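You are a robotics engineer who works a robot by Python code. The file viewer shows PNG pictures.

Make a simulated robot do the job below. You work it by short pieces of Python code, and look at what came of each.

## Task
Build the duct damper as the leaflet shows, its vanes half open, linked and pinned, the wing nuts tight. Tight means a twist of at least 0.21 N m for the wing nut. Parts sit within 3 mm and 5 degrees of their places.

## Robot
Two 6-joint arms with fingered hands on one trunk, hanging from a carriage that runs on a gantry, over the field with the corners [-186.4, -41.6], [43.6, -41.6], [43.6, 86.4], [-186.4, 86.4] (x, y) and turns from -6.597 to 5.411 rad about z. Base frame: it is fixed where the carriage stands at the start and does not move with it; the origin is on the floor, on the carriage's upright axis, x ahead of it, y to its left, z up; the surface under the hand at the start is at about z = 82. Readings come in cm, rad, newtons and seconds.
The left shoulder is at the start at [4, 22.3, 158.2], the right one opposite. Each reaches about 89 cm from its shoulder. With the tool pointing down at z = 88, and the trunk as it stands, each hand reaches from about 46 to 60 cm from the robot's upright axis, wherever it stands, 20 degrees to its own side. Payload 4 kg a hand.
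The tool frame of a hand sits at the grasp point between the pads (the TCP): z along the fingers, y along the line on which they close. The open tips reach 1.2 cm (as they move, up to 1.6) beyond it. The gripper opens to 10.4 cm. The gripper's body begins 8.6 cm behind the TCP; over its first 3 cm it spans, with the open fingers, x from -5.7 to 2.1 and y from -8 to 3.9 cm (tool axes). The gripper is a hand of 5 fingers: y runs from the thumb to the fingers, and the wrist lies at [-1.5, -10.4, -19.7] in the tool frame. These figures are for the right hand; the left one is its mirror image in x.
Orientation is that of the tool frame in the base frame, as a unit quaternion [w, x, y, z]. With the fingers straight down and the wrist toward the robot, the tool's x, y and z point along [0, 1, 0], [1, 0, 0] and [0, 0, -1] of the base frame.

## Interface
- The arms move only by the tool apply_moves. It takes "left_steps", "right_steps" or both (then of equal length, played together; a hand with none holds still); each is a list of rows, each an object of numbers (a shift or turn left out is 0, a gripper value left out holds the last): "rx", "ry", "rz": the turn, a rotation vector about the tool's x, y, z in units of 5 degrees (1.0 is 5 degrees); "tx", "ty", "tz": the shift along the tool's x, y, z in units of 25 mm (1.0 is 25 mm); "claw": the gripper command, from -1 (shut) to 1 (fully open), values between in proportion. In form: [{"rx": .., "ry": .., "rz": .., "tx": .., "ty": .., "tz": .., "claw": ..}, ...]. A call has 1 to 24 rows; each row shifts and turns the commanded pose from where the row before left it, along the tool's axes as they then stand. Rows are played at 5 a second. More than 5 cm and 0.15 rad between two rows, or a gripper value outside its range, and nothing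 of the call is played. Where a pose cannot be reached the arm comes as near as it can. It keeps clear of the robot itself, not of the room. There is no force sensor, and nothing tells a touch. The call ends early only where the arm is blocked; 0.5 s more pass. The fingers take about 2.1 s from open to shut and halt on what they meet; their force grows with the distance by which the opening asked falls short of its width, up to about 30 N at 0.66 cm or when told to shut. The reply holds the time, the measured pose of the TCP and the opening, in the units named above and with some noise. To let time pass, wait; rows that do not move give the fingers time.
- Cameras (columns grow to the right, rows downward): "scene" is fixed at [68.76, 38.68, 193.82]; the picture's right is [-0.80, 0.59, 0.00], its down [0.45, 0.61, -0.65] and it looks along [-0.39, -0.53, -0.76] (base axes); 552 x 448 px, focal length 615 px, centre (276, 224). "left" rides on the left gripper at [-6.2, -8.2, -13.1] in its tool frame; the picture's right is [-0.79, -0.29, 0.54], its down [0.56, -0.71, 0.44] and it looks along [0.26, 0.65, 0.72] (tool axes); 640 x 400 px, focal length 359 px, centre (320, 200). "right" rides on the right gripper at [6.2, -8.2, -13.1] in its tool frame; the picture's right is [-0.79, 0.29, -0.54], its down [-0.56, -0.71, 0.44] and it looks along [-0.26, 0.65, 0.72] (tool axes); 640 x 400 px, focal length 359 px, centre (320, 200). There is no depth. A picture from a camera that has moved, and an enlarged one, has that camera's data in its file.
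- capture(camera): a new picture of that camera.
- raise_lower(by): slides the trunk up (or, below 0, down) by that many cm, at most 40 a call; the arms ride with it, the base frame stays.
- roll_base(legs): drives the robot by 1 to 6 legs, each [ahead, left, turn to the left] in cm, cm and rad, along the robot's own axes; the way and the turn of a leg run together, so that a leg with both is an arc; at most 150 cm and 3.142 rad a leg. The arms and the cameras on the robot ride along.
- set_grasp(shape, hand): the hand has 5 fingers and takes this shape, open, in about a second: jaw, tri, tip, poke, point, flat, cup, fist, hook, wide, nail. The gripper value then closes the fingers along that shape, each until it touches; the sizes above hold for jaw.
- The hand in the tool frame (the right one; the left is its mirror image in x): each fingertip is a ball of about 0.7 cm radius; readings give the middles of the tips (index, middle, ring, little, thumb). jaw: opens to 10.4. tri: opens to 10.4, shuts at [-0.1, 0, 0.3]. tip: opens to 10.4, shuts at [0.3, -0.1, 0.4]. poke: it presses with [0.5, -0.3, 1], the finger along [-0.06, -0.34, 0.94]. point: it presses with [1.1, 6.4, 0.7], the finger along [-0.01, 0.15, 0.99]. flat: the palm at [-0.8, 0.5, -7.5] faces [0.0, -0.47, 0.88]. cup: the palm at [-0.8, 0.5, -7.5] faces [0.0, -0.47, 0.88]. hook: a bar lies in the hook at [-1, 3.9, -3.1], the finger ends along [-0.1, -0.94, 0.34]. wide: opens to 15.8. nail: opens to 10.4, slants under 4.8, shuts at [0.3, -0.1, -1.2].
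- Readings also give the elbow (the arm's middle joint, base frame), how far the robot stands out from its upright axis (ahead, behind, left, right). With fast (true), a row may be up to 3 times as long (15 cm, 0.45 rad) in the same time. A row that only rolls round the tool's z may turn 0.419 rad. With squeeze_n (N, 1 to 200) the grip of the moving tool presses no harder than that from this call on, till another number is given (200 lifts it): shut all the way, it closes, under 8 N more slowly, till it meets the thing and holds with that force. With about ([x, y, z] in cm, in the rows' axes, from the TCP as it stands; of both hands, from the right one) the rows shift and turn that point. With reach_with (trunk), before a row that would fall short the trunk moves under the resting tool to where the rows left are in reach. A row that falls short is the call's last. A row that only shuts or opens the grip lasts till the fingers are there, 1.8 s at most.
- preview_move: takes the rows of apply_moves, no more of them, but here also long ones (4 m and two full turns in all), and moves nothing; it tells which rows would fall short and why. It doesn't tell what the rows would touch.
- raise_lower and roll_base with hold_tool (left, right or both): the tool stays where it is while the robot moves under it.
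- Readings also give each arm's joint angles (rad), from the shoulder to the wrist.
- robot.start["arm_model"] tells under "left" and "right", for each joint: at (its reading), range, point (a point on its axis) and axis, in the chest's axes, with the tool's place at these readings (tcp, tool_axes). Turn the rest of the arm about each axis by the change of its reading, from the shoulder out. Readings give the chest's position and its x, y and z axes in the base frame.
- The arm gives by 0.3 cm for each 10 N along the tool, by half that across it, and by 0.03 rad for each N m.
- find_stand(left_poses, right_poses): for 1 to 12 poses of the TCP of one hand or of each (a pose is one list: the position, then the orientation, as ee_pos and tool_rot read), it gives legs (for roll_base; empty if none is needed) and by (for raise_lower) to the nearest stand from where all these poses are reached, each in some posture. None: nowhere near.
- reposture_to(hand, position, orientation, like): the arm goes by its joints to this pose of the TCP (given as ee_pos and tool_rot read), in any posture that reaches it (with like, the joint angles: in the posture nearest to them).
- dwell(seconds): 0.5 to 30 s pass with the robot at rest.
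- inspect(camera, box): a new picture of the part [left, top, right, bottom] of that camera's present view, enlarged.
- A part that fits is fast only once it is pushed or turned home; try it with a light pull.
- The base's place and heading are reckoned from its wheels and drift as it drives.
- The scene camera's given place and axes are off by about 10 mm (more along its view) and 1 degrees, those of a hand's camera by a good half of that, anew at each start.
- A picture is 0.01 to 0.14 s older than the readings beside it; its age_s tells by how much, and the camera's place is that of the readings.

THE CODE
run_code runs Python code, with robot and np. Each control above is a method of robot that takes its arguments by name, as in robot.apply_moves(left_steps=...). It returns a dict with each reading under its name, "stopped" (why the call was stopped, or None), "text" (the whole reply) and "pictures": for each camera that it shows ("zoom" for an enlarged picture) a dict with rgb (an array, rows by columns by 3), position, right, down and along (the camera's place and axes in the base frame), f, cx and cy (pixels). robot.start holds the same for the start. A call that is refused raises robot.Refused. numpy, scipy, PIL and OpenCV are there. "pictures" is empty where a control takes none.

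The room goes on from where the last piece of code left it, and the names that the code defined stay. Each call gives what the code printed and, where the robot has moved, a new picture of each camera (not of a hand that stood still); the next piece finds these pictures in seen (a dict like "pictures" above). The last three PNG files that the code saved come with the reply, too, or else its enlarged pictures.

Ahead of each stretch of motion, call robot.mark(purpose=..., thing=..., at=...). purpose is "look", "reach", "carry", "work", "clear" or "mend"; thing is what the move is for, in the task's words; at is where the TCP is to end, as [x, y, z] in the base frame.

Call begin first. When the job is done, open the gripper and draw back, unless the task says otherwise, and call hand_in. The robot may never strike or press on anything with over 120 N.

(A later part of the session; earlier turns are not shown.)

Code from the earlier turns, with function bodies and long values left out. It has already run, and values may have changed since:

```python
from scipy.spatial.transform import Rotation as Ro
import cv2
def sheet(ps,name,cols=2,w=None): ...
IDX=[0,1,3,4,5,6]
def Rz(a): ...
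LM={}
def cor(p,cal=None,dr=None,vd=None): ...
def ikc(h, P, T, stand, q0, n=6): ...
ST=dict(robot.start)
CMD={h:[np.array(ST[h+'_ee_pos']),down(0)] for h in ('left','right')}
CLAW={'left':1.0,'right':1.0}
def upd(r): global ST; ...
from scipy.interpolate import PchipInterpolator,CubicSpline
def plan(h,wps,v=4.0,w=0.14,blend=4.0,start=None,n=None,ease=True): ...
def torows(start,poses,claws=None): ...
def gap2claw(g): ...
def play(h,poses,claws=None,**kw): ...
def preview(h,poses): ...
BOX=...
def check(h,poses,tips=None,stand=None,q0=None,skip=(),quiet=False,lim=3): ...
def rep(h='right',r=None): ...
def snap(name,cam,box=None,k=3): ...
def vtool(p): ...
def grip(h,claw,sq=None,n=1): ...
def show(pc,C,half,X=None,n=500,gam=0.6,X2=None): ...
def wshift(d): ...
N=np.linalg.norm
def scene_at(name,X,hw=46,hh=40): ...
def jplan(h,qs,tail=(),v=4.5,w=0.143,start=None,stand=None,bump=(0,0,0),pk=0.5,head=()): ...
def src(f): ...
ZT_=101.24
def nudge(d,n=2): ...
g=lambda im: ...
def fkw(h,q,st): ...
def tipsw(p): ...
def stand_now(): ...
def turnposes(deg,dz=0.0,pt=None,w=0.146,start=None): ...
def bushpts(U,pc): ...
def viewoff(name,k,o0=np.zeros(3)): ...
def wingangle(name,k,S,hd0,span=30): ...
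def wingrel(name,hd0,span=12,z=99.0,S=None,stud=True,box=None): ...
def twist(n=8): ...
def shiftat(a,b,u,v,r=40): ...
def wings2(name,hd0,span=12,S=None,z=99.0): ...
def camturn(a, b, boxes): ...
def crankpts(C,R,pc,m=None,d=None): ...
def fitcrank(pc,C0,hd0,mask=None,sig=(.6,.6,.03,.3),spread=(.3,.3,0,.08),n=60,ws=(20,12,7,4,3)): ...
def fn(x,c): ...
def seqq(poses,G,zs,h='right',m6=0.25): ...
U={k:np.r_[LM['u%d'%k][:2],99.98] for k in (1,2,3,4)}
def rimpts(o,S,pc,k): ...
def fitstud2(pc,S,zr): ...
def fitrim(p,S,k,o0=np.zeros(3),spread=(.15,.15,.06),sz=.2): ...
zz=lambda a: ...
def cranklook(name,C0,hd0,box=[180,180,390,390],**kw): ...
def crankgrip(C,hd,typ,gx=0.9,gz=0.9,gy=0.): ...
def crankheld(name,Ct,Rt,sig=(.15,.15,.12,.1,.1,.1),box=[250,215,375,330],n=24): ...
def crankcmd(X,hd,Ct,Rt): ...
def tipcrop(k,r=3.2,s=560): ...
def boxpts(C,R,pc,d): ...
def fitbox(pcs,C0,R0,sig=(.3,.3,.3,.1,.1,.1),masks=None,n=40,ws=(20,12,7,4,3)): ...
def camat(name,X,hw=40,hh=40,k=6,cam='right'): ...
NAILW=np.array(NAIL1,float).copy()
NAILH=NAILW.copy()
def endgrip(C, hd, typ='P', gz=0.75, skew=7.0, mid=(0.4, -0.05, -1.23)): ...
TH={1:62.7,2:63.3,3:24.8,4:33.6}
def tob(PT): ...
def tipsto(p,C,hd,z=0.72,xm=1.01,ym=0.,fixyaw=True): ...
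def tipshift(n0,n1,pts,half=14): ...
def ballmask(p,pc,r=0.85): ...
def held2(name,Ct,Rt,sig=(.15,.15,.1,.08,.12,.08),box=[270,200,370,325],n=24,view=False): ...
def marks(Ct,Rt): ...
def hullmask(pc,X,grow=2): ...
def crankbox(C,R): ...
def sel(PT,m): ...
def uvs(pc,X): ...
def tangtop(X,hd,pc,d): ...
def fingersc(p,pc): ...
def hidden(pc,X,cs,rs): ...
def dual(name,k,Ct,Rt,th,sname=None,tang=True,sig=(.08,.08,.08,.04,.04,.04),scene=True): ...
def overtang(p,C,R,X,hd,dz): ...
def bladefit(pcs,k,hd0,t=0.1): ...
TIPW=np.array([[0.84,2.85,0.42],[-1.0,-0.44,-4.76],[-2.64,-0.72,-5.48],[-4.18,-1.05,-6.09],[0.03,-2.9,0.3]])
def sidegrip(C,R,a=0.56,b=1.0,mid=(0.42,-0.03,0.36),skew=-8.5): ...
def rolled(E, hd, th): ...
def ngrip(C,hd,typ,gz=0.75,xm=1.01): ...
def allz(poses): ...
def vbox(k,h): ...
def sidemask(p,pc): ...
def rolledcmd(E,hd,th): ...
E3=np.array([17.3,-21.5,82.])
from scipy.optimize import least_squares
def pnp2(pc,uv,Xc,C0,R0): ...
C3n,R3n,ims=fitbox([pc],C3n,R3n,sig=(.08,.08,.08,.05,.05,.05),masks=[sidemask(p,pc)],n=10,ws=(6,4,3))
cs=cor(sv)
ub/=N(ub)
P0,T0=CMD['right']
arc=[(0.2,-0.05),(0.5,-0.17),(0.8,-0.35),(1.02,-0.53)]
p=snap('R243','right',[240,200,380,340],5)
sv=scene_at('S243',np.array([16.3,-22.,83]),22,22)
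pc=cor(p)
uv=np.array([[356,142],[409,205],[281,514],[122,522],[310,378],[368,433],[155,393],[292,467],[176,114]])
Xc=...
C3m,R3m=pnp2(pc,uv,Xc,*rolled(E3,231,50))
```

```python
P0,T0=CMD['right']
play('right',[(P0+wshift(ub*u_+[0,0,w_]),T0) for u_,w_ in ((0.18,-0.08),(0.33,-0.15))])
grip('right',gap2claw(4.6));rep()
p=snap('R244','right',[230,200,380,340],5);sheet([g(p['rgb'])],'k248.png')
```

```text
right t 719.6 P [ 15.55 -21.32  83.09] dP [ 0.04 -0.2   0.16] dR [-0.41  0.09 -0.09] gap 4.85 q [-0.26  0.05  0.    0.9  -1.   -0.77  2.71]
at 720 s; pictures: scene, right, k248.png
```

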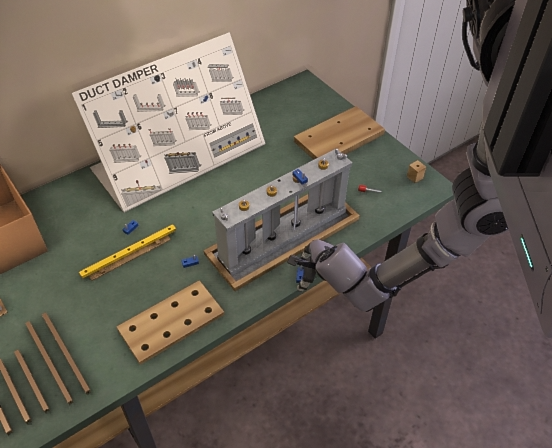

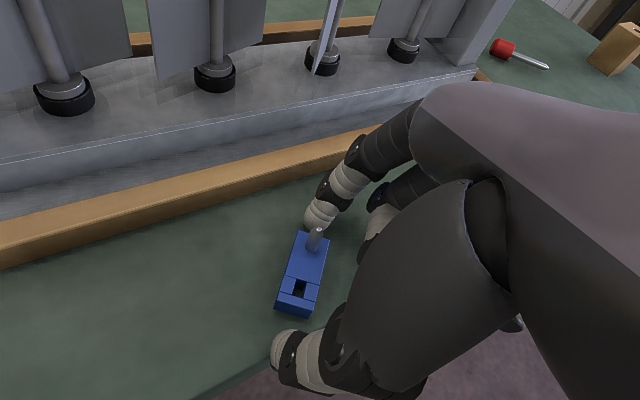

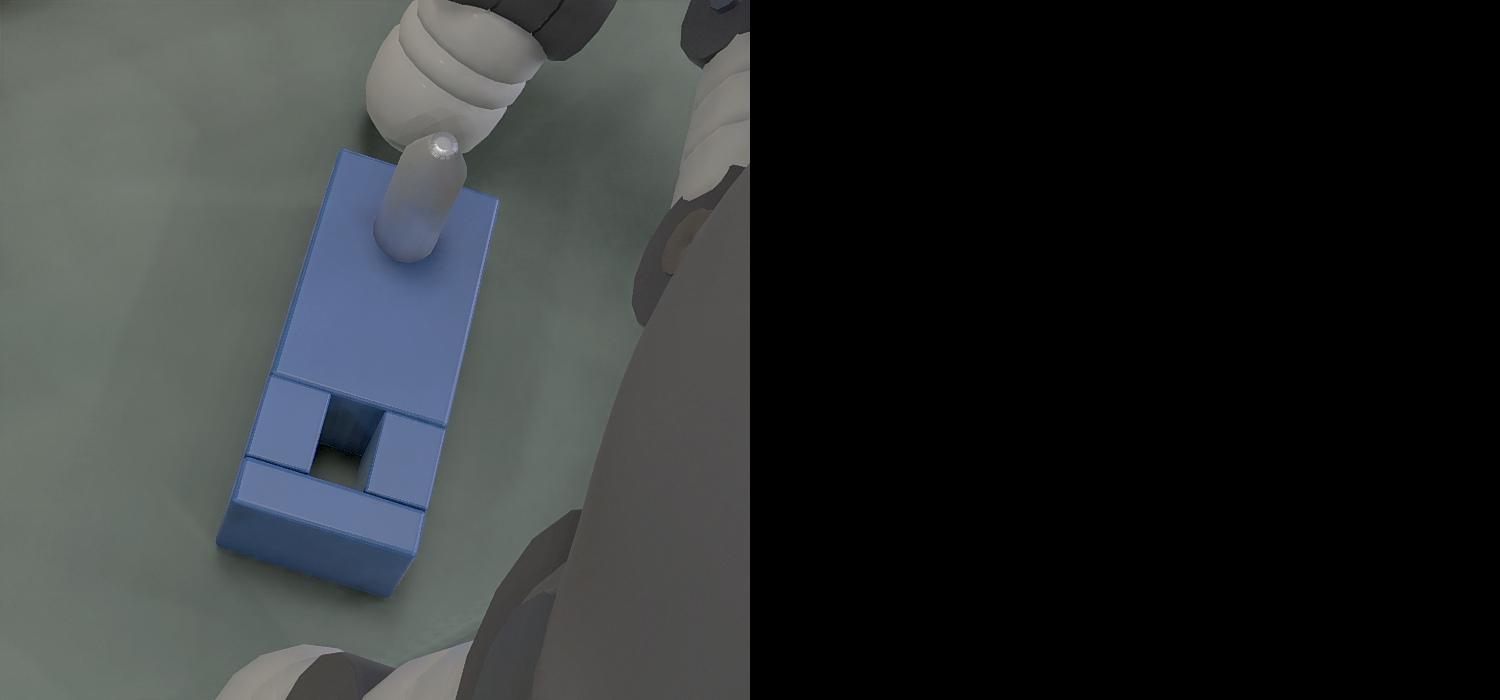

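```python
C,hd,im=fitcrank(cor(p),np.array([16.7,-21.1,82.]),230,mask=None)
Pg,Tg=tob(ngrip(C,hd,'S',gz=0.75));P0,T0=CMD['right'];print(Pg)
Ph=Pg+[0,0,3.0]
ps=plan('right',[(P0+[0,0,1.0],T0),(Ph,Tg)],v=1.2,w=0.09,blend=.8);check('right',ps,tips=TIPW,skip=('crank3',))
check('right',[(Pg,Tg)],tips=NAILW,skip=('crank3',))
play('right',ps)
upd(robot.set_grasp(shape='nail',hand='right'));CLAW['right']=1
play('right',[(Ph+[0,0,-z],Tg) for z in (0.1,0.3,0.5,0.8,1.1,1.4,1.7)],[gap2claw(4.6)]*7);rep()
p,C,hd=cranklook('R245',C,hd,box=[190,190,400,400]);print(ST['right_fingertips'])
```

```text
crank q 0.79 [ 16.49 -21.16  82.03] hd 227.0
[ 15.49 -21.66  81.53]
rows 7 ikerr 0.00 maxdq 0.11 qend [-0.13  0.04  0.    0.96 -0.67 -1.14  2.23] min|q6| 0.79 margin 0.33(j7) [(0.5, 'table', 'tip4', 0), (2.2, 'nest', 'tip0', 5)]
rows 1 ikerr 0.01 maxdq 0.37 qend [-0.04  0.04  0.    0.73 -0.73 -1.02  2.33] min|q6| 1.02 margin 0.44(j2) [(0.0, 'table', 'tip4', 0), (0.7, 'nest', 'nailj', 0)]
right t 725.3 P [ 15.6  -21.64  82.79] dP [ 0.11  0.02 -0.04] dR [ 0.17 -0.13  0.02] gap 4.39 q [-0.08  0.04  0.    0.83 -0.69 -1.07  2.28]
crank q 0.76 [ 16.55 -21.08  82.05] hd 226.9
tips in crank frame [[4.1, 0.13, 2.05], [0.45, -1.19, 5.43], [-1.96, 0.19, 2.03]]
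[[0.87, 2.94, -1.24], [-0.94, -0.41, -4.69], [-2.65, -0.66, -5.55], [-4.23, -0.98, -6.22], [0.11, -3.07, -1.35]]
at 725 s; pictures: scene, right, R245.png
```

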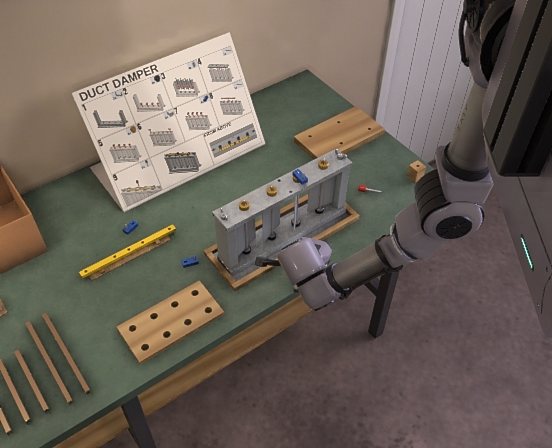

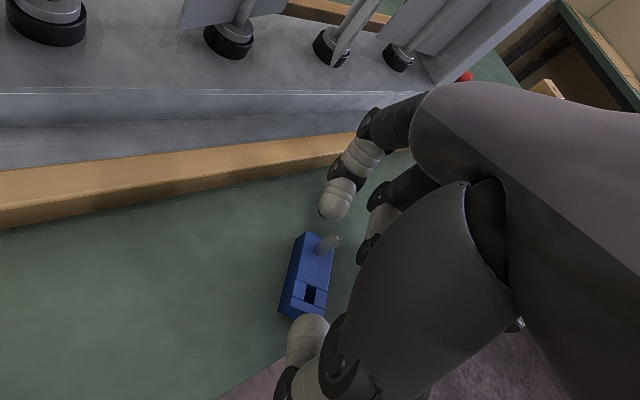

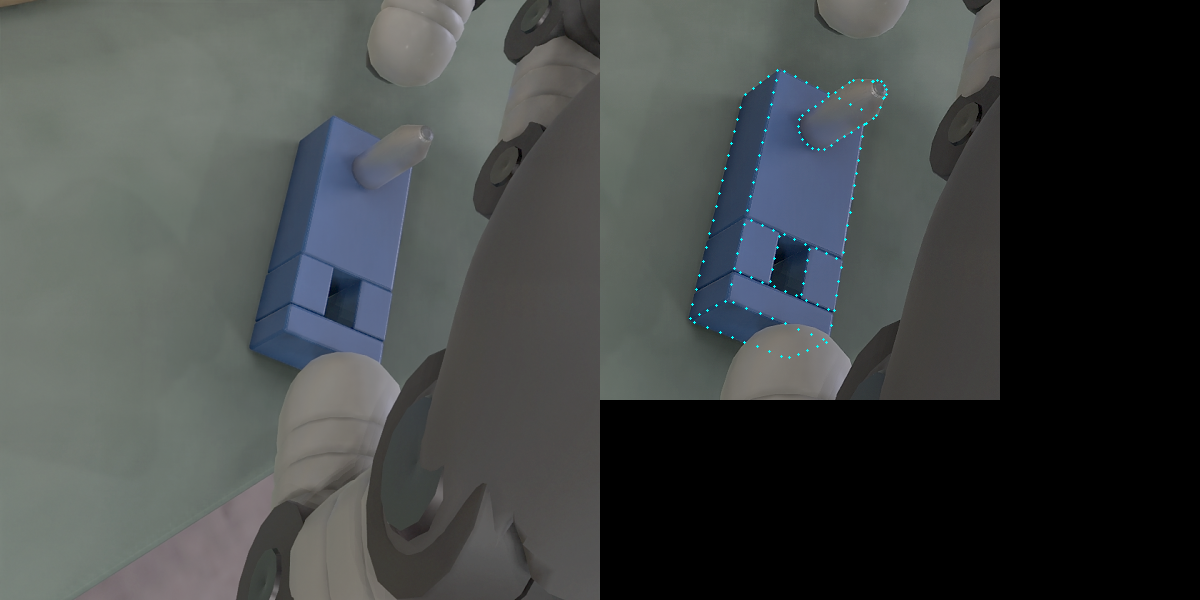

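```python
Pg,Tg=tipsto(p,C,hd,0.6,ym=0.08)
play('right',plan('right',[(Pg+[0,0,0.8],Tg),(Pg,Tg)],v=0.7,blend=0.4))
grip('right',-1,6,2);rep()
p=snap('R246','right',[270,200,370,325],6);P,Tt=vtool(p)
p,Ct,Rt,im0=held2('R246',Tt.T@(C-P),Tt.T@Rz(np.radians(hd)),view=True);sheet([im0],'k249.png')
```

```text
yaw corr 0.6 shift [-0.02  0.1  -1.44]
right t 727.5 P [ 15.66 -21.7   81.52] dP [ 0.2  -0.13  0.12] dR [-0.18 -0.18 -0.06] gap 3.46 q [-0.04  0.04  0.    0.72 -0.73 -1.01  2.33]
held q 0.73 dx [ 0.05 -0.08 -0.04] dr [ 0.3  0.1 -0.1] sd [0.01 0.02 0.02] [0.3 0.2 0.2] | base [ 16.64 -21.07  82.09] hd 227.0 axis [-0.01 -0.    1.  ] tips [[3.45, 0.15, 0.71], [-1.41, 0.03, 0.7]]
at 727 s; pictures: scene, right, k249.png
```

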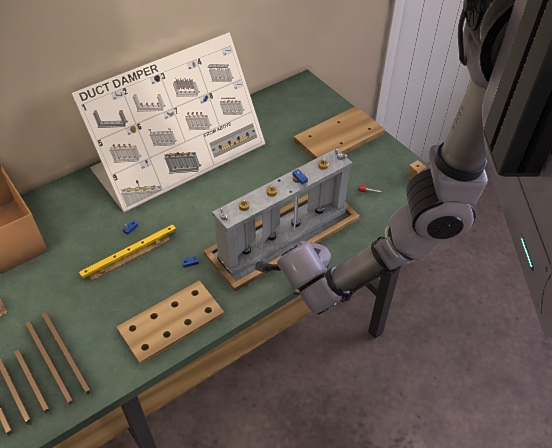

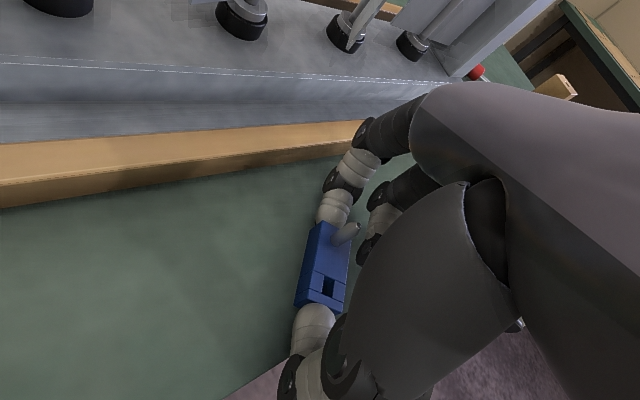

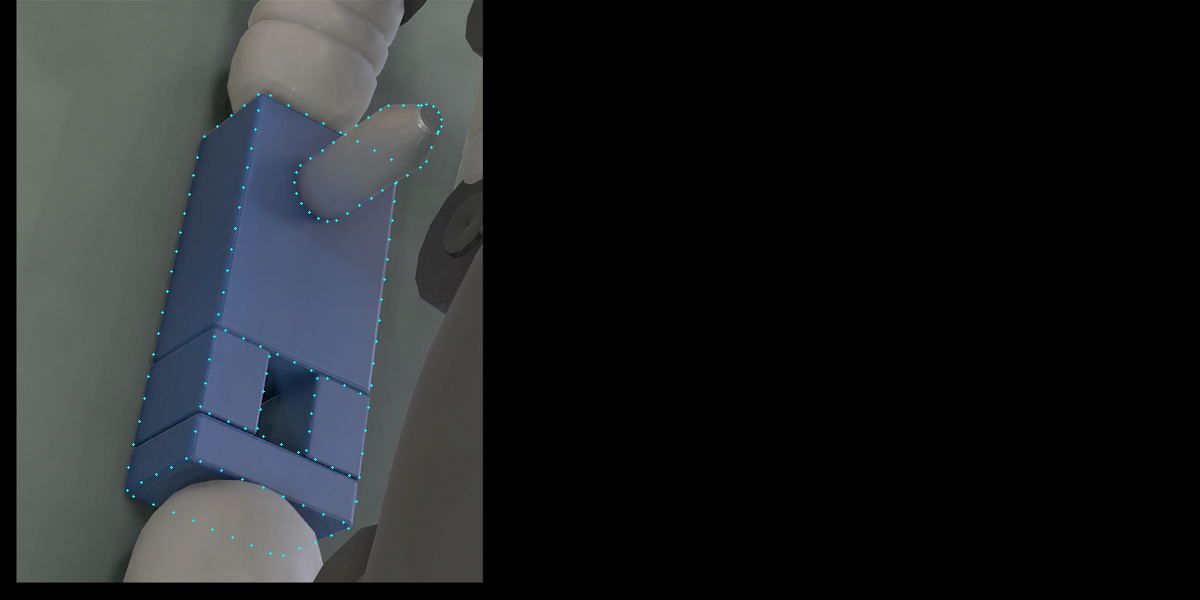

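```python
BOX.pop('crank3',None)
hd4=TH[4];T4=np.r_[U[4][:2],ZT_]
Ph,Th=crankcmd(T4+Rz(np.radians(hd4))@[0,-0.8,0.7],hd4,Ct,Rt);print(Ph)
P0,T0=CMD['right'];P1=P0+[0,0,2.1]
def yawof(T): return np.degrees(np.arctan2(T[1,1],T[0,1]))
y0=yawof(T0);y1=yawof(Th);print(y0,y1)
Ty=lambda y:Rz(np.radians(y-y0))@T0
for wp in ([(P1+[-2,0,9],Ty(-122)),(np.array([9,-21,102.]),Ty(-85)),(np.array([5,-25,105.5]),Ty(-45)),(np.array([3,-30,105.]),Ty(-5)),(Ph+[0,0.3,1.8],Th),(Ph,Th)],
           [(P1+[-2,0,9],Ty(-122)),(np.array([10,-24,104.]),Ty(-95)),(np.array([7,-32,106]),Ty(-55)),(np.array([4,-35,105.]),Ty(-10)),(Ph+[0,0,1.8],Th),(Ph,Th)],
           [(P1+[-2,0,9],Ty(-122)),(np.array([12,-24,105.]),Ty(-95)),(np.array([10,-33,108]),Ty(-55)),(np.array([6,-37,106.]),Ty(-10)),(Ph+[0,0,1.8],Th),(Ph,Th)]):
    ps=plan('right',wp,v=3.0,w=0.135,blend=4,start=(P1,T0));q=check('right',ps,tips=NAILH)
```

```text
[  3.23 -33.64 101.37]
-140.46534127629818 26.065920100424766
rows 25 ikerr 32.02 maxdq 0.57 qend [-1.15  1.87  0.    1.27 -2.59 -0.81  3.  ] min|q6| 0.39 margin 0.00(j1) [(0.9, 'shaft4', 'tip4', 24), (1.1, 'pinT3', 'nailj', 24), (1.8, 'bush4', 'tip4', 24), (1.9, 'crankT3', 'nailj', 24), (2.4, 'nutL', 'nailj', 24)]
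rows 25 ikerr 32.02 maxdq 0.60 qend [-1.15  1.87  0.    1.27 -2.59 -0.81  3.  ] min|q6| 0.31 margin 0.00(j1) [(0.9, 'shaft4', 'tip4', 24), (1.1, 'pinT3', 'nailj', 24), (1.8, 'bush4', 'tip4', 24), (1.9, 'crankT3', 'nailj', 24), (2.4, 'nutL', 'nailj', 24)]
rows 25 ikerr 32.02 maxdq 0.62 qend [-1.15  1.87  0.    1.27 -2.59 -0.81  3.  ] min|q6| 0.30 margin 0.00(j1) [(0.9, 'shaft4', 'tip4', 24), (1.1, 'pinT3', 'nailj', 24), (1.8, 'bush4', 'tip4', 24), (1.9, 'crankT3', 'nailj', 24), (2.4, 'nutL', 'nailj', 24)]
at 727 s; pictures: none, as the robot has not moved
```

```python
def qtrack(ps,q=None,h='right'):
    q=np.array(ST[h+'_joint angles']) if q is None else q;out=[]
    for P,T in ps: q=ikc(h,P,T,stand_now(),q,n=1)[0];out.append(q[IDX])
    return np.array(out)
print(qtrack(ps).round(2)[::2])
for wp in ([(P1+[-1,0,5],Ty(-122)),(np.array([12,-22,94.]),Ty(-80)),(np.array([10,-22.5,99.]),Ty(-40)),(np.array([6,-26,104.5]),Ty(-10)),(Ph+[0,0.3,1.8],Th),(Ph,Th)],
           [(P1+[-1,0,7],Ty(-122)),(np.array([12,-23,98.]),Ty(-85)),(np.array([10,-25,103.]),Ty(-45)),(np.array([6,-30,105.]),Ty(-5)),(Ph+[0,0.3,1.8],Th),(Ph,Th)]):
    ps=plan('right',wp,v=3.0,w=0.135,blend=4,start=(P1,T0));q=check('right',ps,tips=NAILH);print(qtrack(ps).round(2)[::2])
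```

```text
[[-0.17  0.05  1.02 -0.69 -1.11  2.18]
 [-0.37  0.08  1.39 -0.67 -1.14  1.92]
 [-0.51  0.15  1.67 -0.6  -1.13  1.68]
 [-0.64  0.28  1.92 -0.47 -1.12  1.5 ]
 [-0.76  0.53  2.01 -0.32 -1.    1.45]
 [-0.89  0.84  1.96 -0.25 -0.75  1.54]
 [-1.15  1.32  1.76 -0.67 -0.43  2.26]
 [-1.15  1.58  1.52 -1.52 -0.35  3.  ]
 [-1.15  1.7   1.42 -2.01 -0.41  3.  ]
 [-1.15  1.79  1.32 -2.27 -0.56  3.  ]
 [-1.15  1.84  1.29 -2.42 -0.68  3.  ]
 [-1.15  1.89  1.25 -2.55 -0.8   3.  ]
 [-1.15  1.87  1.27 -2.59 -0.81  3.  ]]
rows 24 ikerr 0.12 maxdq 0.62 qend [-0.39  0.93  0.    0.8  -1.06  1.21  0.87] min|q6| 0.06 margin 0.00(j1) [(0.9, 'shaft4', 'tip4', 23), (1.1, 'pinT3', 'nailj', 23), (1.8, 'bush4', 'tip4', 23), (1.9, 'crankT3', 'nailj', 23), (2.4, 'nutL', 'nailj', 23)]
[[-0.16  0.05  0.99 -0.71 -1.09  2.18]
 [-0.33  0.07  1.27 -0.72 -1.03  1.93]
 [-0.45  0.12  1.41 -0.72 -0.89  1.74]
 [-0.56  0.19  1.52 -0.66 -0.73  1.56]
 [-0.66  0.29  1.6  -0.57 -0.58  1.36]
 [-0.74  0.4   1.67 -0.42 -0.43  1.14]
 [-0.82  0.54  1.74 -0.19 -0.3   0.86]
 [-0.93  0.75  1.79  0.1  -0.16  0.59]
 [-1.07  1.02  1.74  0.1   0.09  0.62]
 [-1.02  1.1   1.49 -0.32  0.44  0.92]
 [-0.75  1.04  1.17 -0.73  0.85  1.  ]
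 [-0.45  0.96  0.86 -1.02  1.19  0.89]]
rows 24 ikerr 0.97 maxdq 0.39 qend [-0.39  0.93  0.    0.8  -1.06  1.21  0.87] min|q6| 0.03 margin 0.09(j1) [(0.9, 'shaft4', 'tip4', 23), (1.1, 'pinT3', 'nailj', 23), (1.8, 'bush4', 'tip4', 23), (1.9, 'crankT3', 'nailj', 23), (2.0, 'toprail', 'nailj', 5)]
[[-0.17  0.05  1.02 -0.7  -1.11  2.17]
 [-0.37  0.08  1.37 -0.69 -1.09  1.88]
 [-0.5   0.14  1.55 -0.65 -0.97  1.67]
 [-0.62  0.25  1.7  -0.55 -0.84  1.47]
 [-0.73  0.38  1.79 -0.44 -0.7   1.32]
 [-0.83  0.55  1.83 -0.33 -0.53  1.21]
 [-0.93  0.76  1.83 -0.31 -0.33  1.2 ]
 [-0.99  0.95  1.68 -0.49 -0.03  1.38]
 [-1.06  1.11  1.7   0.17  0.13  0.65]
 [-0.96  1.12  1.42 -0.39  0.5   1.01]
 [-0.7   1.04  1.13 -0.75  0.89  1.02]
 [-0.44  0.96  0.86 -1.02  1.19  0.89]]
at 727 s; pictures: none, as the robot has not moved
```

```python
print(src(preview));
qa=ikc('right',P1+[-0.3,0,3],T0,stand_now(),np.array(ST['right_joint angles']),n=1)[0]
qe=ikc('right',Ph+[0,0.2,2.2],Th,stand_now(),np.array([-0.44,0.96,0,0.86,-1.02,1.19,0.89]),n=1)[0];print(qa,qe)
via=[np.array([-0.58,0.24,0,1.65,-0.62,-0.8,1.55]),np.array([-0.86,0.68,0,1.8,-0.55,-0.1,1.2]),np.array([-0.78,0.98,0,1.35,-0.75,0.65,1.0])]
ps=jplan('right',[qa]+via+[qe],tail=[(Ph,Th)],v=3.2,w=0.135,start=(P1,T0),head=[(P1+[-0.3,0,3],T0)])
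check('right',ps,tips=NAILH);Q_=qtrack(ps)
for (P,T),q_ in list(zip(ps,Q_))[::2]: print(P.round(1),'yaw %.0f tilt %.0f'%(yawof(T),np.degrees(np.arccos(-T[2,2]))),q_.round(2))
lift3=[(P0+[0,0,z],T0) for z in (0.5,1.3,2.1)]
print(robot.preview_move(right_steps=torows(CMD['right'],[(P1,T0)]+ps[:23]))['text'][:900])
```

```text
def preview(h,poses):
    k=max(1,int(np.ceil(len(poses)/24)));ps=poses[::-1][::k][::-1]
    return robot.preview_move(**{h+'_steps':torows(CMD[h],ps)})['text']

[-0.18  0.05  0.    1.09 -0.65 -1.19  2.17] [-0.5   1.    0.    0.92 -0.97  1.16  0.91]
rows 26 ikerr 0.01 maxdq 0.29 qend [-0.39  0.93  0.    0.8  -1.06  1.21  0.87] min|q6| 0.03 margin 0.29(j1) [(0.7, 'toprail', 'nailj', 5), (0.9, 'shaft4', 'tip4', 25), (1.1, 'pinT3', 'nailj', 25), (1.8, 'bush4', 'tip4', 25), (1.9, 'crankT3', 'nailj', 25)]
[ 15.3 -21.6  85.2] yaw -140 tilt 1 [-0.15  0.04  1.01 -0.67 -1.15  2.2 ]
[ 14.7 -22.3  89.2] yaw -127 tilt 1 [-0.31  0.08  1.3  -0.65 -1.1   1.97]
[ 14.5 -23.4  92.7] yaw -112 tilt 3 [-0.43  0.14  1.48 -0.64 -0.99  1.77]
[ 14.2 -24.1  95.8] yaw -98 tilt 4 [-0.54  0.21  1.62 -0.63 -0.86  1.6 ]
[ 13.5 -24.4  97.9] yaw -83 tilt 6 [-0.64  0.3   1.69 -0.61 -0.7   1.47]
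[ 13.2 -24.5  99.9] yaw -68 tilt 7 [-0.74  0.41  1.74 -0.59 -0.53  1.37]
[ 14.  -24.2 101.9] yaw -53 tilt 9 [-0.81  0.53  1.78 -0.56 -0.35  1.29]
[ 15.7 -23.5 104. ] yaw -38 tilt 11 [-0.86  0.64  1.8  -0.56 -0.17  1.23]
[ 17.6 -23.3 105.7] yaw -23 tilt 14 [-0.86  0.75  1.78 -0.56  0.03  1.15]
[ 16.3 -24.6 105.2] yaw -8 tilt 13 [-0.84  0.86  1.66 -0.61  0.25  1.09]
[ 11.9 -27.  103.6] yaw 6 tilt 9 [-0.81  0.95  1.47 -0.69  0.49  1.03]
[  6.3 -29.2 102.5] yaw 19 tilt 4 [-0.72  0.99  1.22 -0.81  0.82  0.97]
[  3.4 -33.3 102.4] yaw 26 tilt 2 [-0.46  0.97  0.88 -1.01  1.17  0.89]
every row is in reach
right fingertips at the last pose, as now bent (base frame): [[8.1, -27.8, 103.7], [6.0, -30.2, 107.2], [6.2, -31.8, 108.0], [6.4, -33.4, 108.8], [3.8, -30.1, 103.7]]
at 727 s; pictures: scene
```

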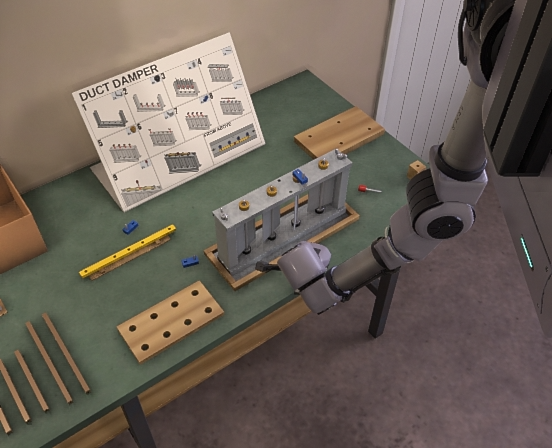

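```python
def poswrist(h,P,wq,q0,st=None):
    st=st or stand_now();q=np.array(q0,float);q[4:]=wq
    def f(x):
        q[[0,1,3]]=x;return fkw(h,q,st)[0]-P
    r=least_squares(f,q[[0,1,3]].copy());q[[0,1,3]]=r.x;return q.copy()
def wpath(h,qa,qe,Ps,ss,wv=None,n=24):
    # Ps: via positions at fractions ss; wrist joints run (piecewise) linearly
    st=stand_now();A=np.array([fkw(h,qa,st)[0]]+list(Ps)+[fkw(h,qe,st)[0]]);u=np.linspace(0,1,n);PP=PchipInterpolator([0]+list(ss)+[1],A)(u)
    W=PchipInterpolator([0]+[w[0] for w in wv or []]+[1],np.array([qa[4:]]+[w[1] for w in wv or []]+[qe[4:]]))(u);q=qa;out=[]
    for P,w in zip(PP,W): q=poswrist(h,P,w,q);out.append(q)
    return out
qs=wpath('right',qa,qe,[[13.5,-22.3,96.5],[11,-24,103],[7,-29,105]],[.25,.5,.78],wv=[(.3,[-.55,-.7,1.42]),(.55,[-.45,-0.0,1.12]),(.8,[-.68,.7,0.98])])
ps=jplan('right',qs,tail=[(Ph,Th)],v=3.2,w=0.135,start=(P1,T0),head=[(P1+[-0.3,0,3],T0)])
check('right',ps,tips=NAILH);Q_=qtrack(ps)
for (P,T),q_ in list(zip(ps,Q_))[::2]: print(P.round(1),'yaw %.0f tilt %.0f'%(yawof(T),np.degrees(np.arccos(-T[2,2]))),q_.round(2))
print(preview('right',[(P1,T0)]+ps[:23])[:100],preview('right',ps)[:100])
```

```text
rows 26 ikerr 0.01 maxdq 0.29 qend [-0.39  0.93  0.    0.8  -1.06  1.21  0.87] min|q6| 0.04 margin 0.16(j1) [(0.9, 'shaft4', 'tip4', 25), (1.1, 'pinT3', 'nailj', 25), (1.8, 'bush4', 'tip4', 25), (1.9, 'crankT3', 'nailj', 25), (2.3, 'toprail', 'nailj', 5)]
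[ 15.3 -21.6  85.2] yaw -140 tilt 1 [-0.15  0.04  1.01 -0.67 -1.15  2.21]
[ 14.8 -21.7  89.6] yaw -128 tilt 2 [-0.33  0.08  1.33 -0.63 -1.11  1.96]
[ 14.3 -21.9  92.7] yaw -113 tilt 3 [-0.46  0.13  1.52 -0.61 -1.    1.75]
[ 13.8 -22.2  95.4] yaw -98 tilt 3 [-0.57  0.19  1.65 -0.58 -0.87  1.58]
[ 13.2 -22.5  97.8] yaw -84 tilt 4 [-0.67  0.28  1.73 -0.55 -0.72  1.44]
[ 12.5 -22.9  99.9] yaw -69 tilt 5 [-0.77  0.4   1.79 -0.52 -0.56  1.33]
[ 11.9 -23.3 101.4] yaw -54 tilt 5 [-0.85  0.55  1.8  -0.49 -0.4   1.25]
[ 11.3 -23.7 102.6] yaw -39 tilt 5 [-0.92  0.7   1.79 -0.46 -0.23  1.19]
[ 10.6 -24.4 103.4] yaw -24 tilt 4 [-0.97  0.86  1.74 -0.45 -0.04  1.13]
[  9.6 -25.5 104.1] yaw -10 tilt 4 [-1.    1.01  1.67 -0.47  0.16  1.08]
[  8.4 -27.1 104.7] yaw 5 tilt 3 [-0.98  1.11  1.55 -0.54  0.39  1.03]
[  6.1 -30.  104.9] yaw 20 tilt 3 [-0.81  1.1   1.29 -0.72  0.78  0.97]
[  3.4 -33.4 102.4] yaw 26 tilt 2 [-0.45  0.97  0.88 -1.01  1.17  0.89]
every row is in reach
right fingertips at the last pose, as now bent (base frame): [[8.0, -28.6, 106 every row is in reach
right fingertips at the last pose, as now bent (base frame): [[4.9, -32.1, 102
at 727 s; pictures: scene
```

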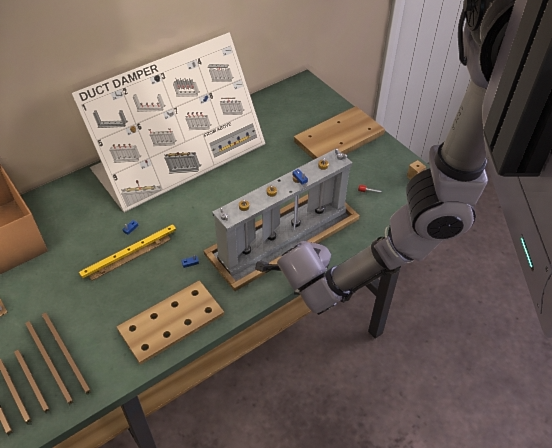

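```python
robot.mark(purpose='carry',thing='blue crank onto tang 4',at=[2.8,-33.0,99.4])
play('right',lift3);rep()
p,Ct,Rt,im=held2('R247',Ct,Rt);sheet([im],'k250.png')
```

```text
right t 728.6 P [ 15.6  -21.7   83.31] dP [ 0.13 -0.14 -0.18] dR [-0.15  0.05 -0.05] gap 3.13 q [-0.1   0.04  0.    0.87 -0.7  -1.09  2.27]
held q 0.73 dx [-0.03  0.04  0.07] dr [-1.1  0.5 -1. ] sd [0.01 0.02 0.02] [0.3 0.2 0.2] | base [ 16.52 -21.08  83.81] hd 228.0 axis [0.01 0.02 1.  ] tips [[3.32, 0.24, 0.68], [-1.39, 0.11, 0.75]]
at 729 s; pictures: scene, right, k250.png
```

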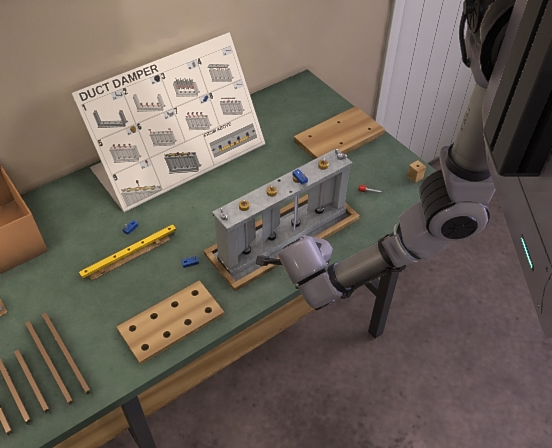

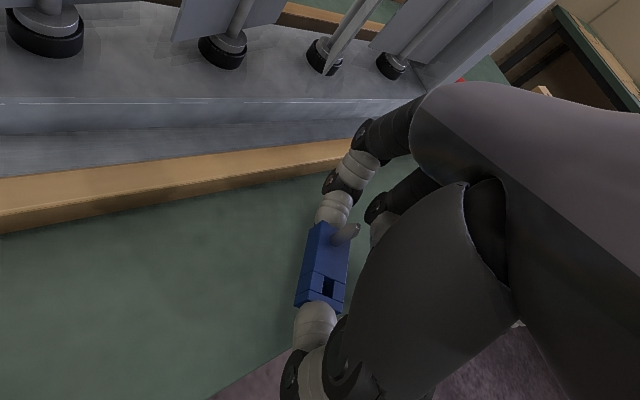

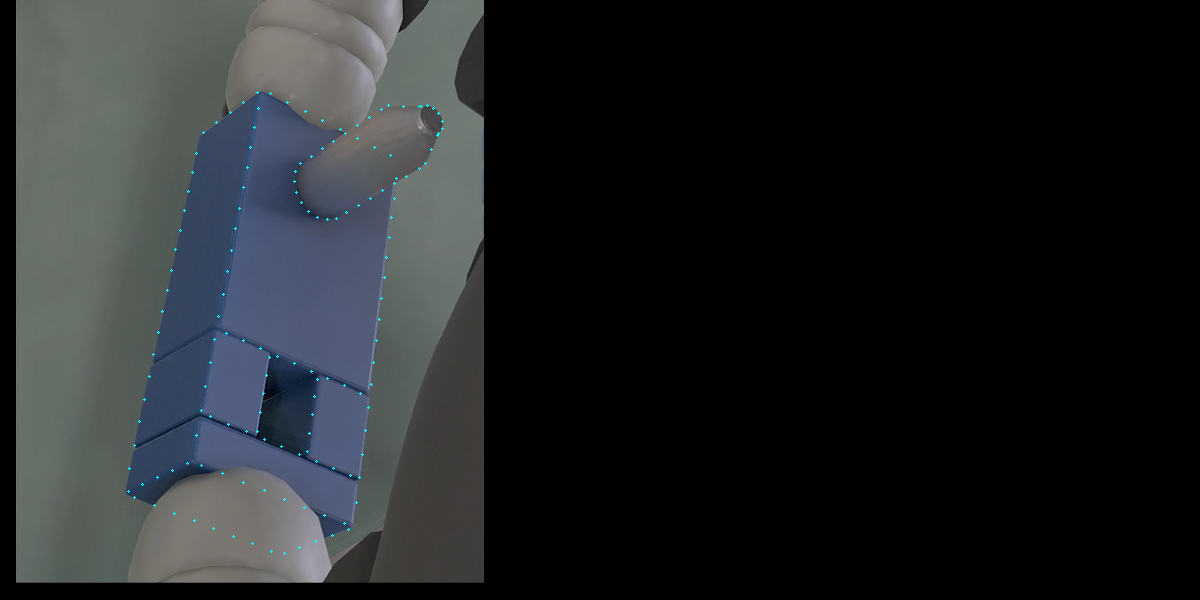

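```python
Ph,Th=crankcmd(T4+Rz(np.radians(hd4))@[0,-0.8,0.7],hd4,Ct,Rt)
qe=ikc('right',Ph+[0,0.2,2.2],Th,stand_now(),qe,n=1)[0]
qs=wpath('right',qa,qe,[[13.5,-22.3,96.5],[11,-24,103],[7,-29,105]],[.25,.5,.78],wv=[(.3,[-.55,-.7,1.42]),(.55,[-.45,-0.0,1.12]),(.8,[-.68,.7,0.98])])
ps=jplan('right',qs,tail=[(Ph,Th)],v=3.6,w=0.143,head=[(P1+[-0.3,0,3],T0)])
check('right',ps,tips=NAILH)
if len(ps)>24: ps1,ps2=ps[:len(ps)-3],ps[len(ps)-3:]
else: ps1,ps2=ps,[]
play('right',ps1);rep()
if ps2: play('right',ps2);rep()
p,Ct,Rt,im=held2('R248',Ct,Rt,box=[240,205,365,345])
C,R,X,th,ims=dual('R248',4,Ct,Rt,TH[4]);sheet(ims,'k251.png')
```

```text
rows 24 ikerr 0.01 maxdq 0.28 qend [-0.42  0.94  0.    0.84 -1.04  1.16  0.89] min|q6| 0.01 margin 0.16(j1) [(0.9, 'shaft4', 'tip4', 23), (1.1, 'pinT3', 'nailj', 23), (1.8, 'crankT3', 'nailj', 23), (1.9, 'bush4', 'tip4', 23), (2.2, 'toprail', 'nailj', 5)]
right t 733.8 P [  3.23 -33.71 101.35] dP [ 0.06 -0.06 -0.08] dR [-0.11 -0.29 -0.26] gap 3.02 q [-0.41  0.94  0.    0.83 -1.05  1.17  0.89]
held q 0.70 dx [-0.04  0.08  0.04] dr [ 1.1  0.1 -0.6] sd [0.01 0.02 0.03] [0.3 0.2 0.2] | base [  2.19 -34.11 101.82] hd 33.9 axis [0.01 0.01 1.  ] tips [[3.26, 0.2, 0.71], [-1.34, 0.1, 0.7]]
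bush q 0.81 [-0.1  -0.04  0.  ]
dual q 0.82 dC [-0.02  0.    0.02] dr [-0.1  0.1 -0.2] oh [-0.13 -0.03  0.05] os [-0.07  0.06] tang [-0.05  0.  ] th 36.5 | tang tip in crank [-0.22  0.98 -0.56] hd 33.7 axis [0.01 0.01 1.  ] tips [[3.28, 0.2, 0.7], [-1.33, 0.08, 0.68]]
at 734 s; pictures: scene, right, k251.png
```

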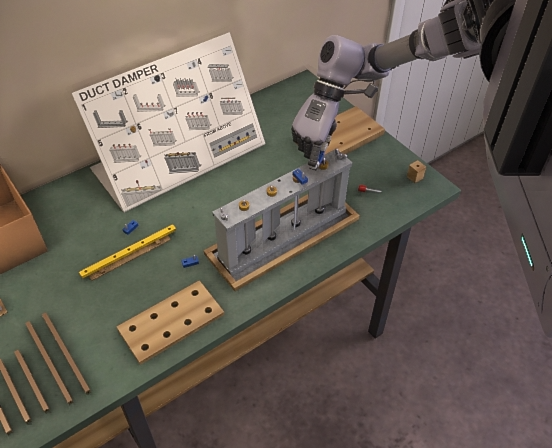

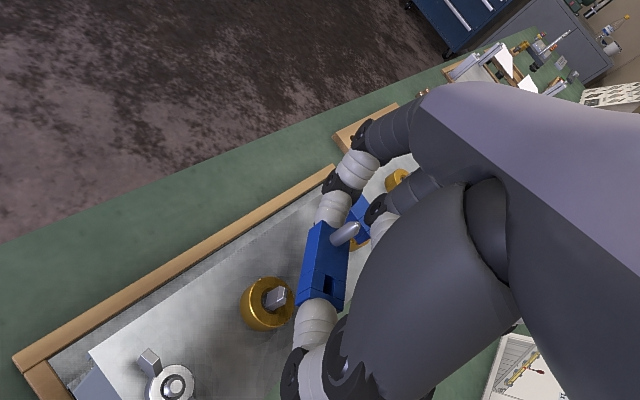

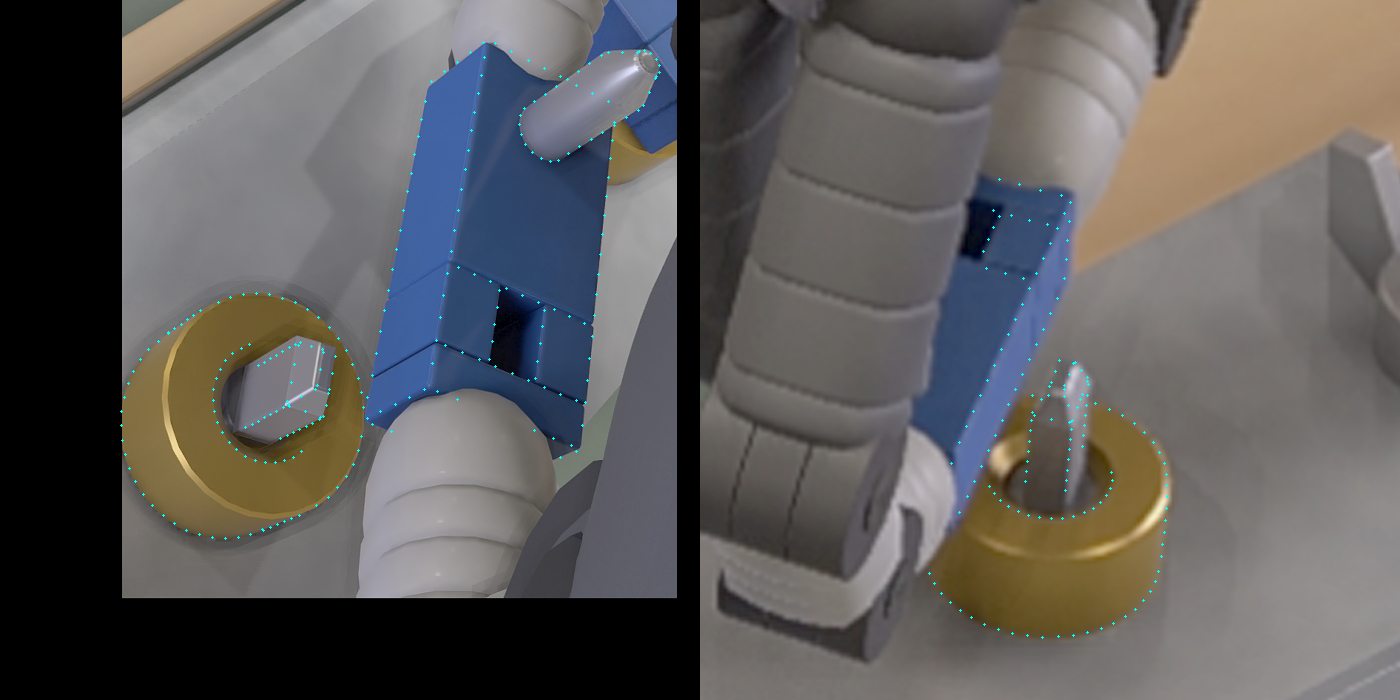

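```python
hd4=35.;X=X+Rz(np.radians(35))@[0.04,0,0]
Pn,Tn=overtang(p,C,R,X,hd4,0.2)
P0,T0=CMD['right'];play('right',[((P0+Pn)/2+[0,0,0.1],Tn),(Pn,Tn)]);rep()
P,Tt=vtool(p);Ct,Rt=Tt.T@(C-P),Tt.T@R
p=snap('R249','right',[255,205,370,345],6)
C,R,X,th,ims=dual('R249',4,Ct,Rt,35,tang=False);sheet(ims,'k252.png')
```

```text
right t 734.5 P [  2.58 -32.86 100.91] dP [ 0.11  0.06 -0.17] dR [-0.06  0.14 -0.3 ] gap 3.02 q [-0.42  0.93  0.    0.81 -1.04  1.19  0.85]
bush q 0.50 [-0.04  0.07  0.  ]
dual q 0.83 dC [-0.  0.  0.] dr [ 0.1  0.1 -0. ] oh [-0.06  0.07  0.03] os [-0.05  0.07] tang [0. 0.] th 35.0 | tang tip in crank [ 0.   -0.05 -0.13] hd 34.9 axis [ 0.01 -0.    1.  ] tips [[3.28, 0.2, 0.7], [-1.33, 0.08, 0.68]]
at 735 s; pictures: scene, right, k252.png
```

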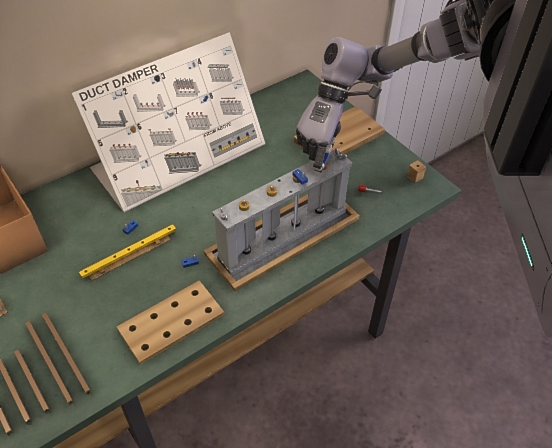

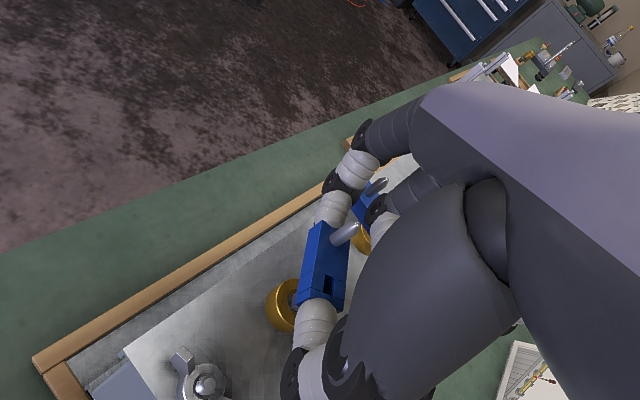

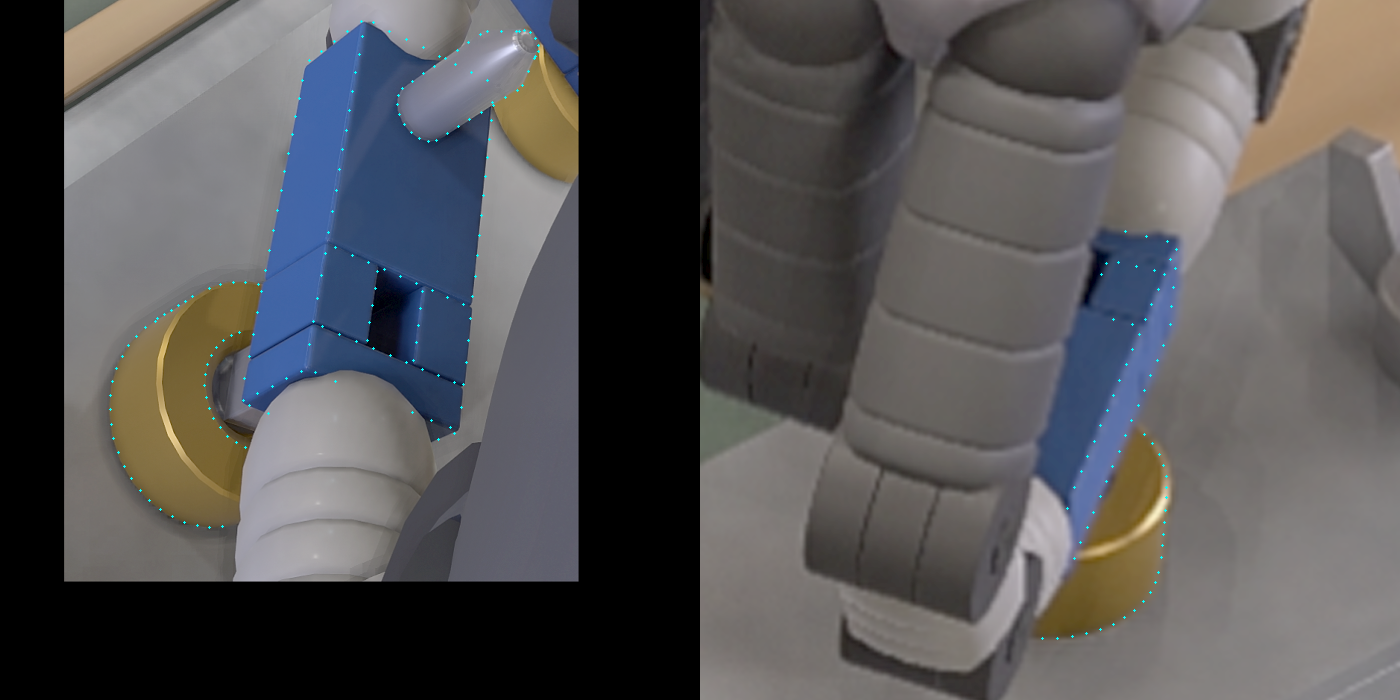

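```python
P,Tt=vtool(p);Ct,Rt=Tt.T@(C-P),Tt.T@R
ps=[overtang(p,C,R,X,35,dz) for dz in (0.0,-0.25,-0.6,-0.95,-1.24)];check('right',ps,lim=1.5)
play('right',ps);rep()
p,Ct,Rt,im=held2('R250',Ct,Rt,box=[255,205,370,345])
C,R,X,th,ims=dual('R250',4,Ct,Rt,35,tang=False);sheet(ims,'k253.png')
```

```text
rows 5 ikerr 0.01 maxdq 0.02 qend [-0.35  0.89  0.    0.73 -1.08  1.23  0.8 ] min|q6| 1.20 margin 0.69(j4) [(0.1, 'bush4', 'tip4', 4), (0.2, 'shaft4', 'tip4', 3), (0.5, 'nutL', 'nailj', 4), (1.2, 'toprail', 'tip4', 4), (1.4, 'crankT3', 'nailj', 4)]
right t 735.8 P [  2.61 -33.03  99.62] dP [ 0.11 -0.07 -0.1 ] dR [ 0.18 -0.1   0.1 ] gap 3.02 q [-0.34  0.89  0.    0.71 -1.1   1.24  0.79]
held q 0.66 dx [-0.    0.01  0.01] dr [-0.2 -0.2 -0. ] sd [0.01 0.02 0.03] [0.3 0.2 0.2] | base [  1.57 -33.46 100.08] hd 35.4 axis [-0.01 -0.    1.  ] tips [[3.27, 0.2, 0.7], [-1.34, 0.08, 0.69]]
bush q 0.41 [-0.08  0.13 -0.  ]
dual q 0.68 dC [ 0.02 -0.   -0.02] dr [ 0.2 -0.1  0.2] oh [-0.13  0.13  0.06] os [-0.    0.05] tang [0. 0.] th 35.0 | tang tip in crank [0.04 0.22 1.24] hd 35.7 axis [-0.01 -0.01  1.  ] tips [[3.25, 0.21, 0.71], [-1.35, 0.1, 0.72]]
at 736 s; pictures: scene, right, k253.png
```

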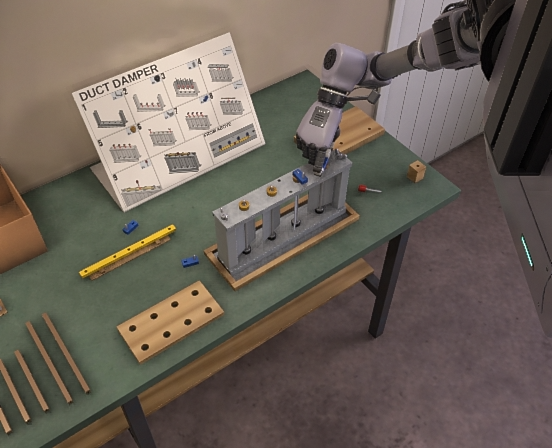

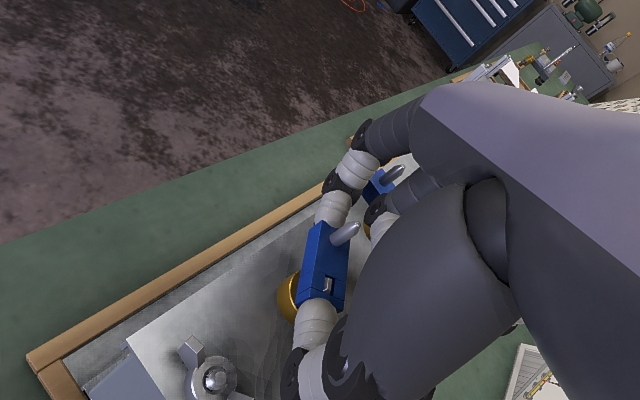

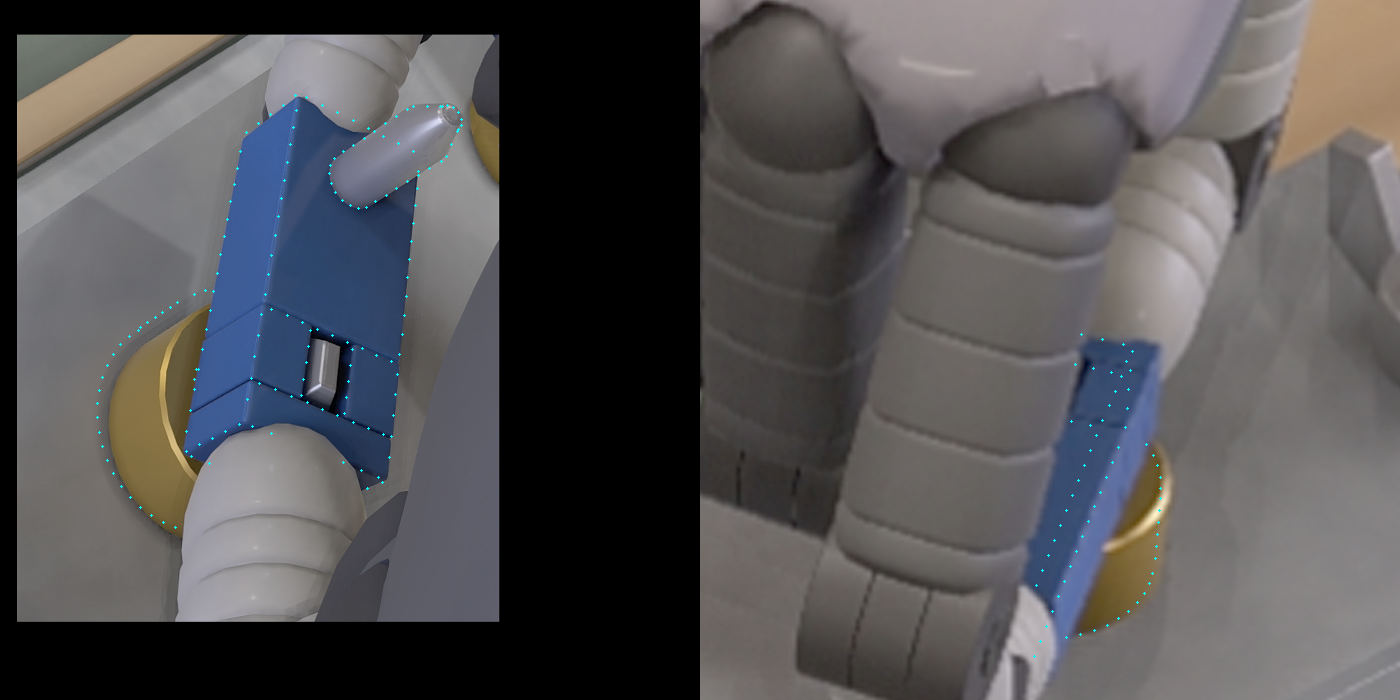

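```python
nudge([0,0,-0.22],1)
robot.mark(purpose='work',thing='turn the crank and its vane to half open',at=[2.0,-32.3,99.4])
a=turnposes(99.3-35.4,0.05,Ct,w=0.11);b=turnposes(-9.3,0,Ct,w=0.09,start=a[-1]);check('right',a+b,lim=1)
play('right',a+[a[-1]]+b);rep()
p,Ct,Rt,im=held2('R251',Ct,Rt,box=[255,205,370,345])
sv=scene_at('S251v',LM['g4']+[0,0,7],46,46)
h,ims=bladefit([cor(sv)],4,45);sheet([im]+ims,'k254.png')
```

```text
rows 16 ikerr 0.01 maxdq 0.09 qend [ 0.01  0.86  0.    0.53 -1.86  1.66  0.17] min|q6| 1.27 margin 0.32(j6) [(0.1, 'bush4', 'tip4', 0), (0.2, 'shaft4', 'tip4', 0), (0.5, 'nutL', 'nailj', 0), (0.6, 'pinT3', 'f3', 6)]
right t 739.9 P [  1.89 -32.38  99.47] dP [ 0.14 -0.09 -0.08] dR [ 0.1  -0.01 -0.18] gap 3.11 q [ 0.02  0.86  0.    0.52 -1.87  1.66  0.16]
held q 0.67 dx [ 0.04  0.01 -0.04] dr [1.2 0.7 1.5] sd [0.01 0.02 0.03] [0.3 0.2 0.2] | base [  1.55 -33.46  99.98] hd 88.3 axis [0.01 0.01 1.  ] tips [[3.21, 0.29, 0.89], [-1.35, 0.18, 0.81]]
blade 4 q 0.79 hd 44.6 sd 0.6 [-0.04  0.05]
at 740 s; pictures: scene, right, k254.png
```

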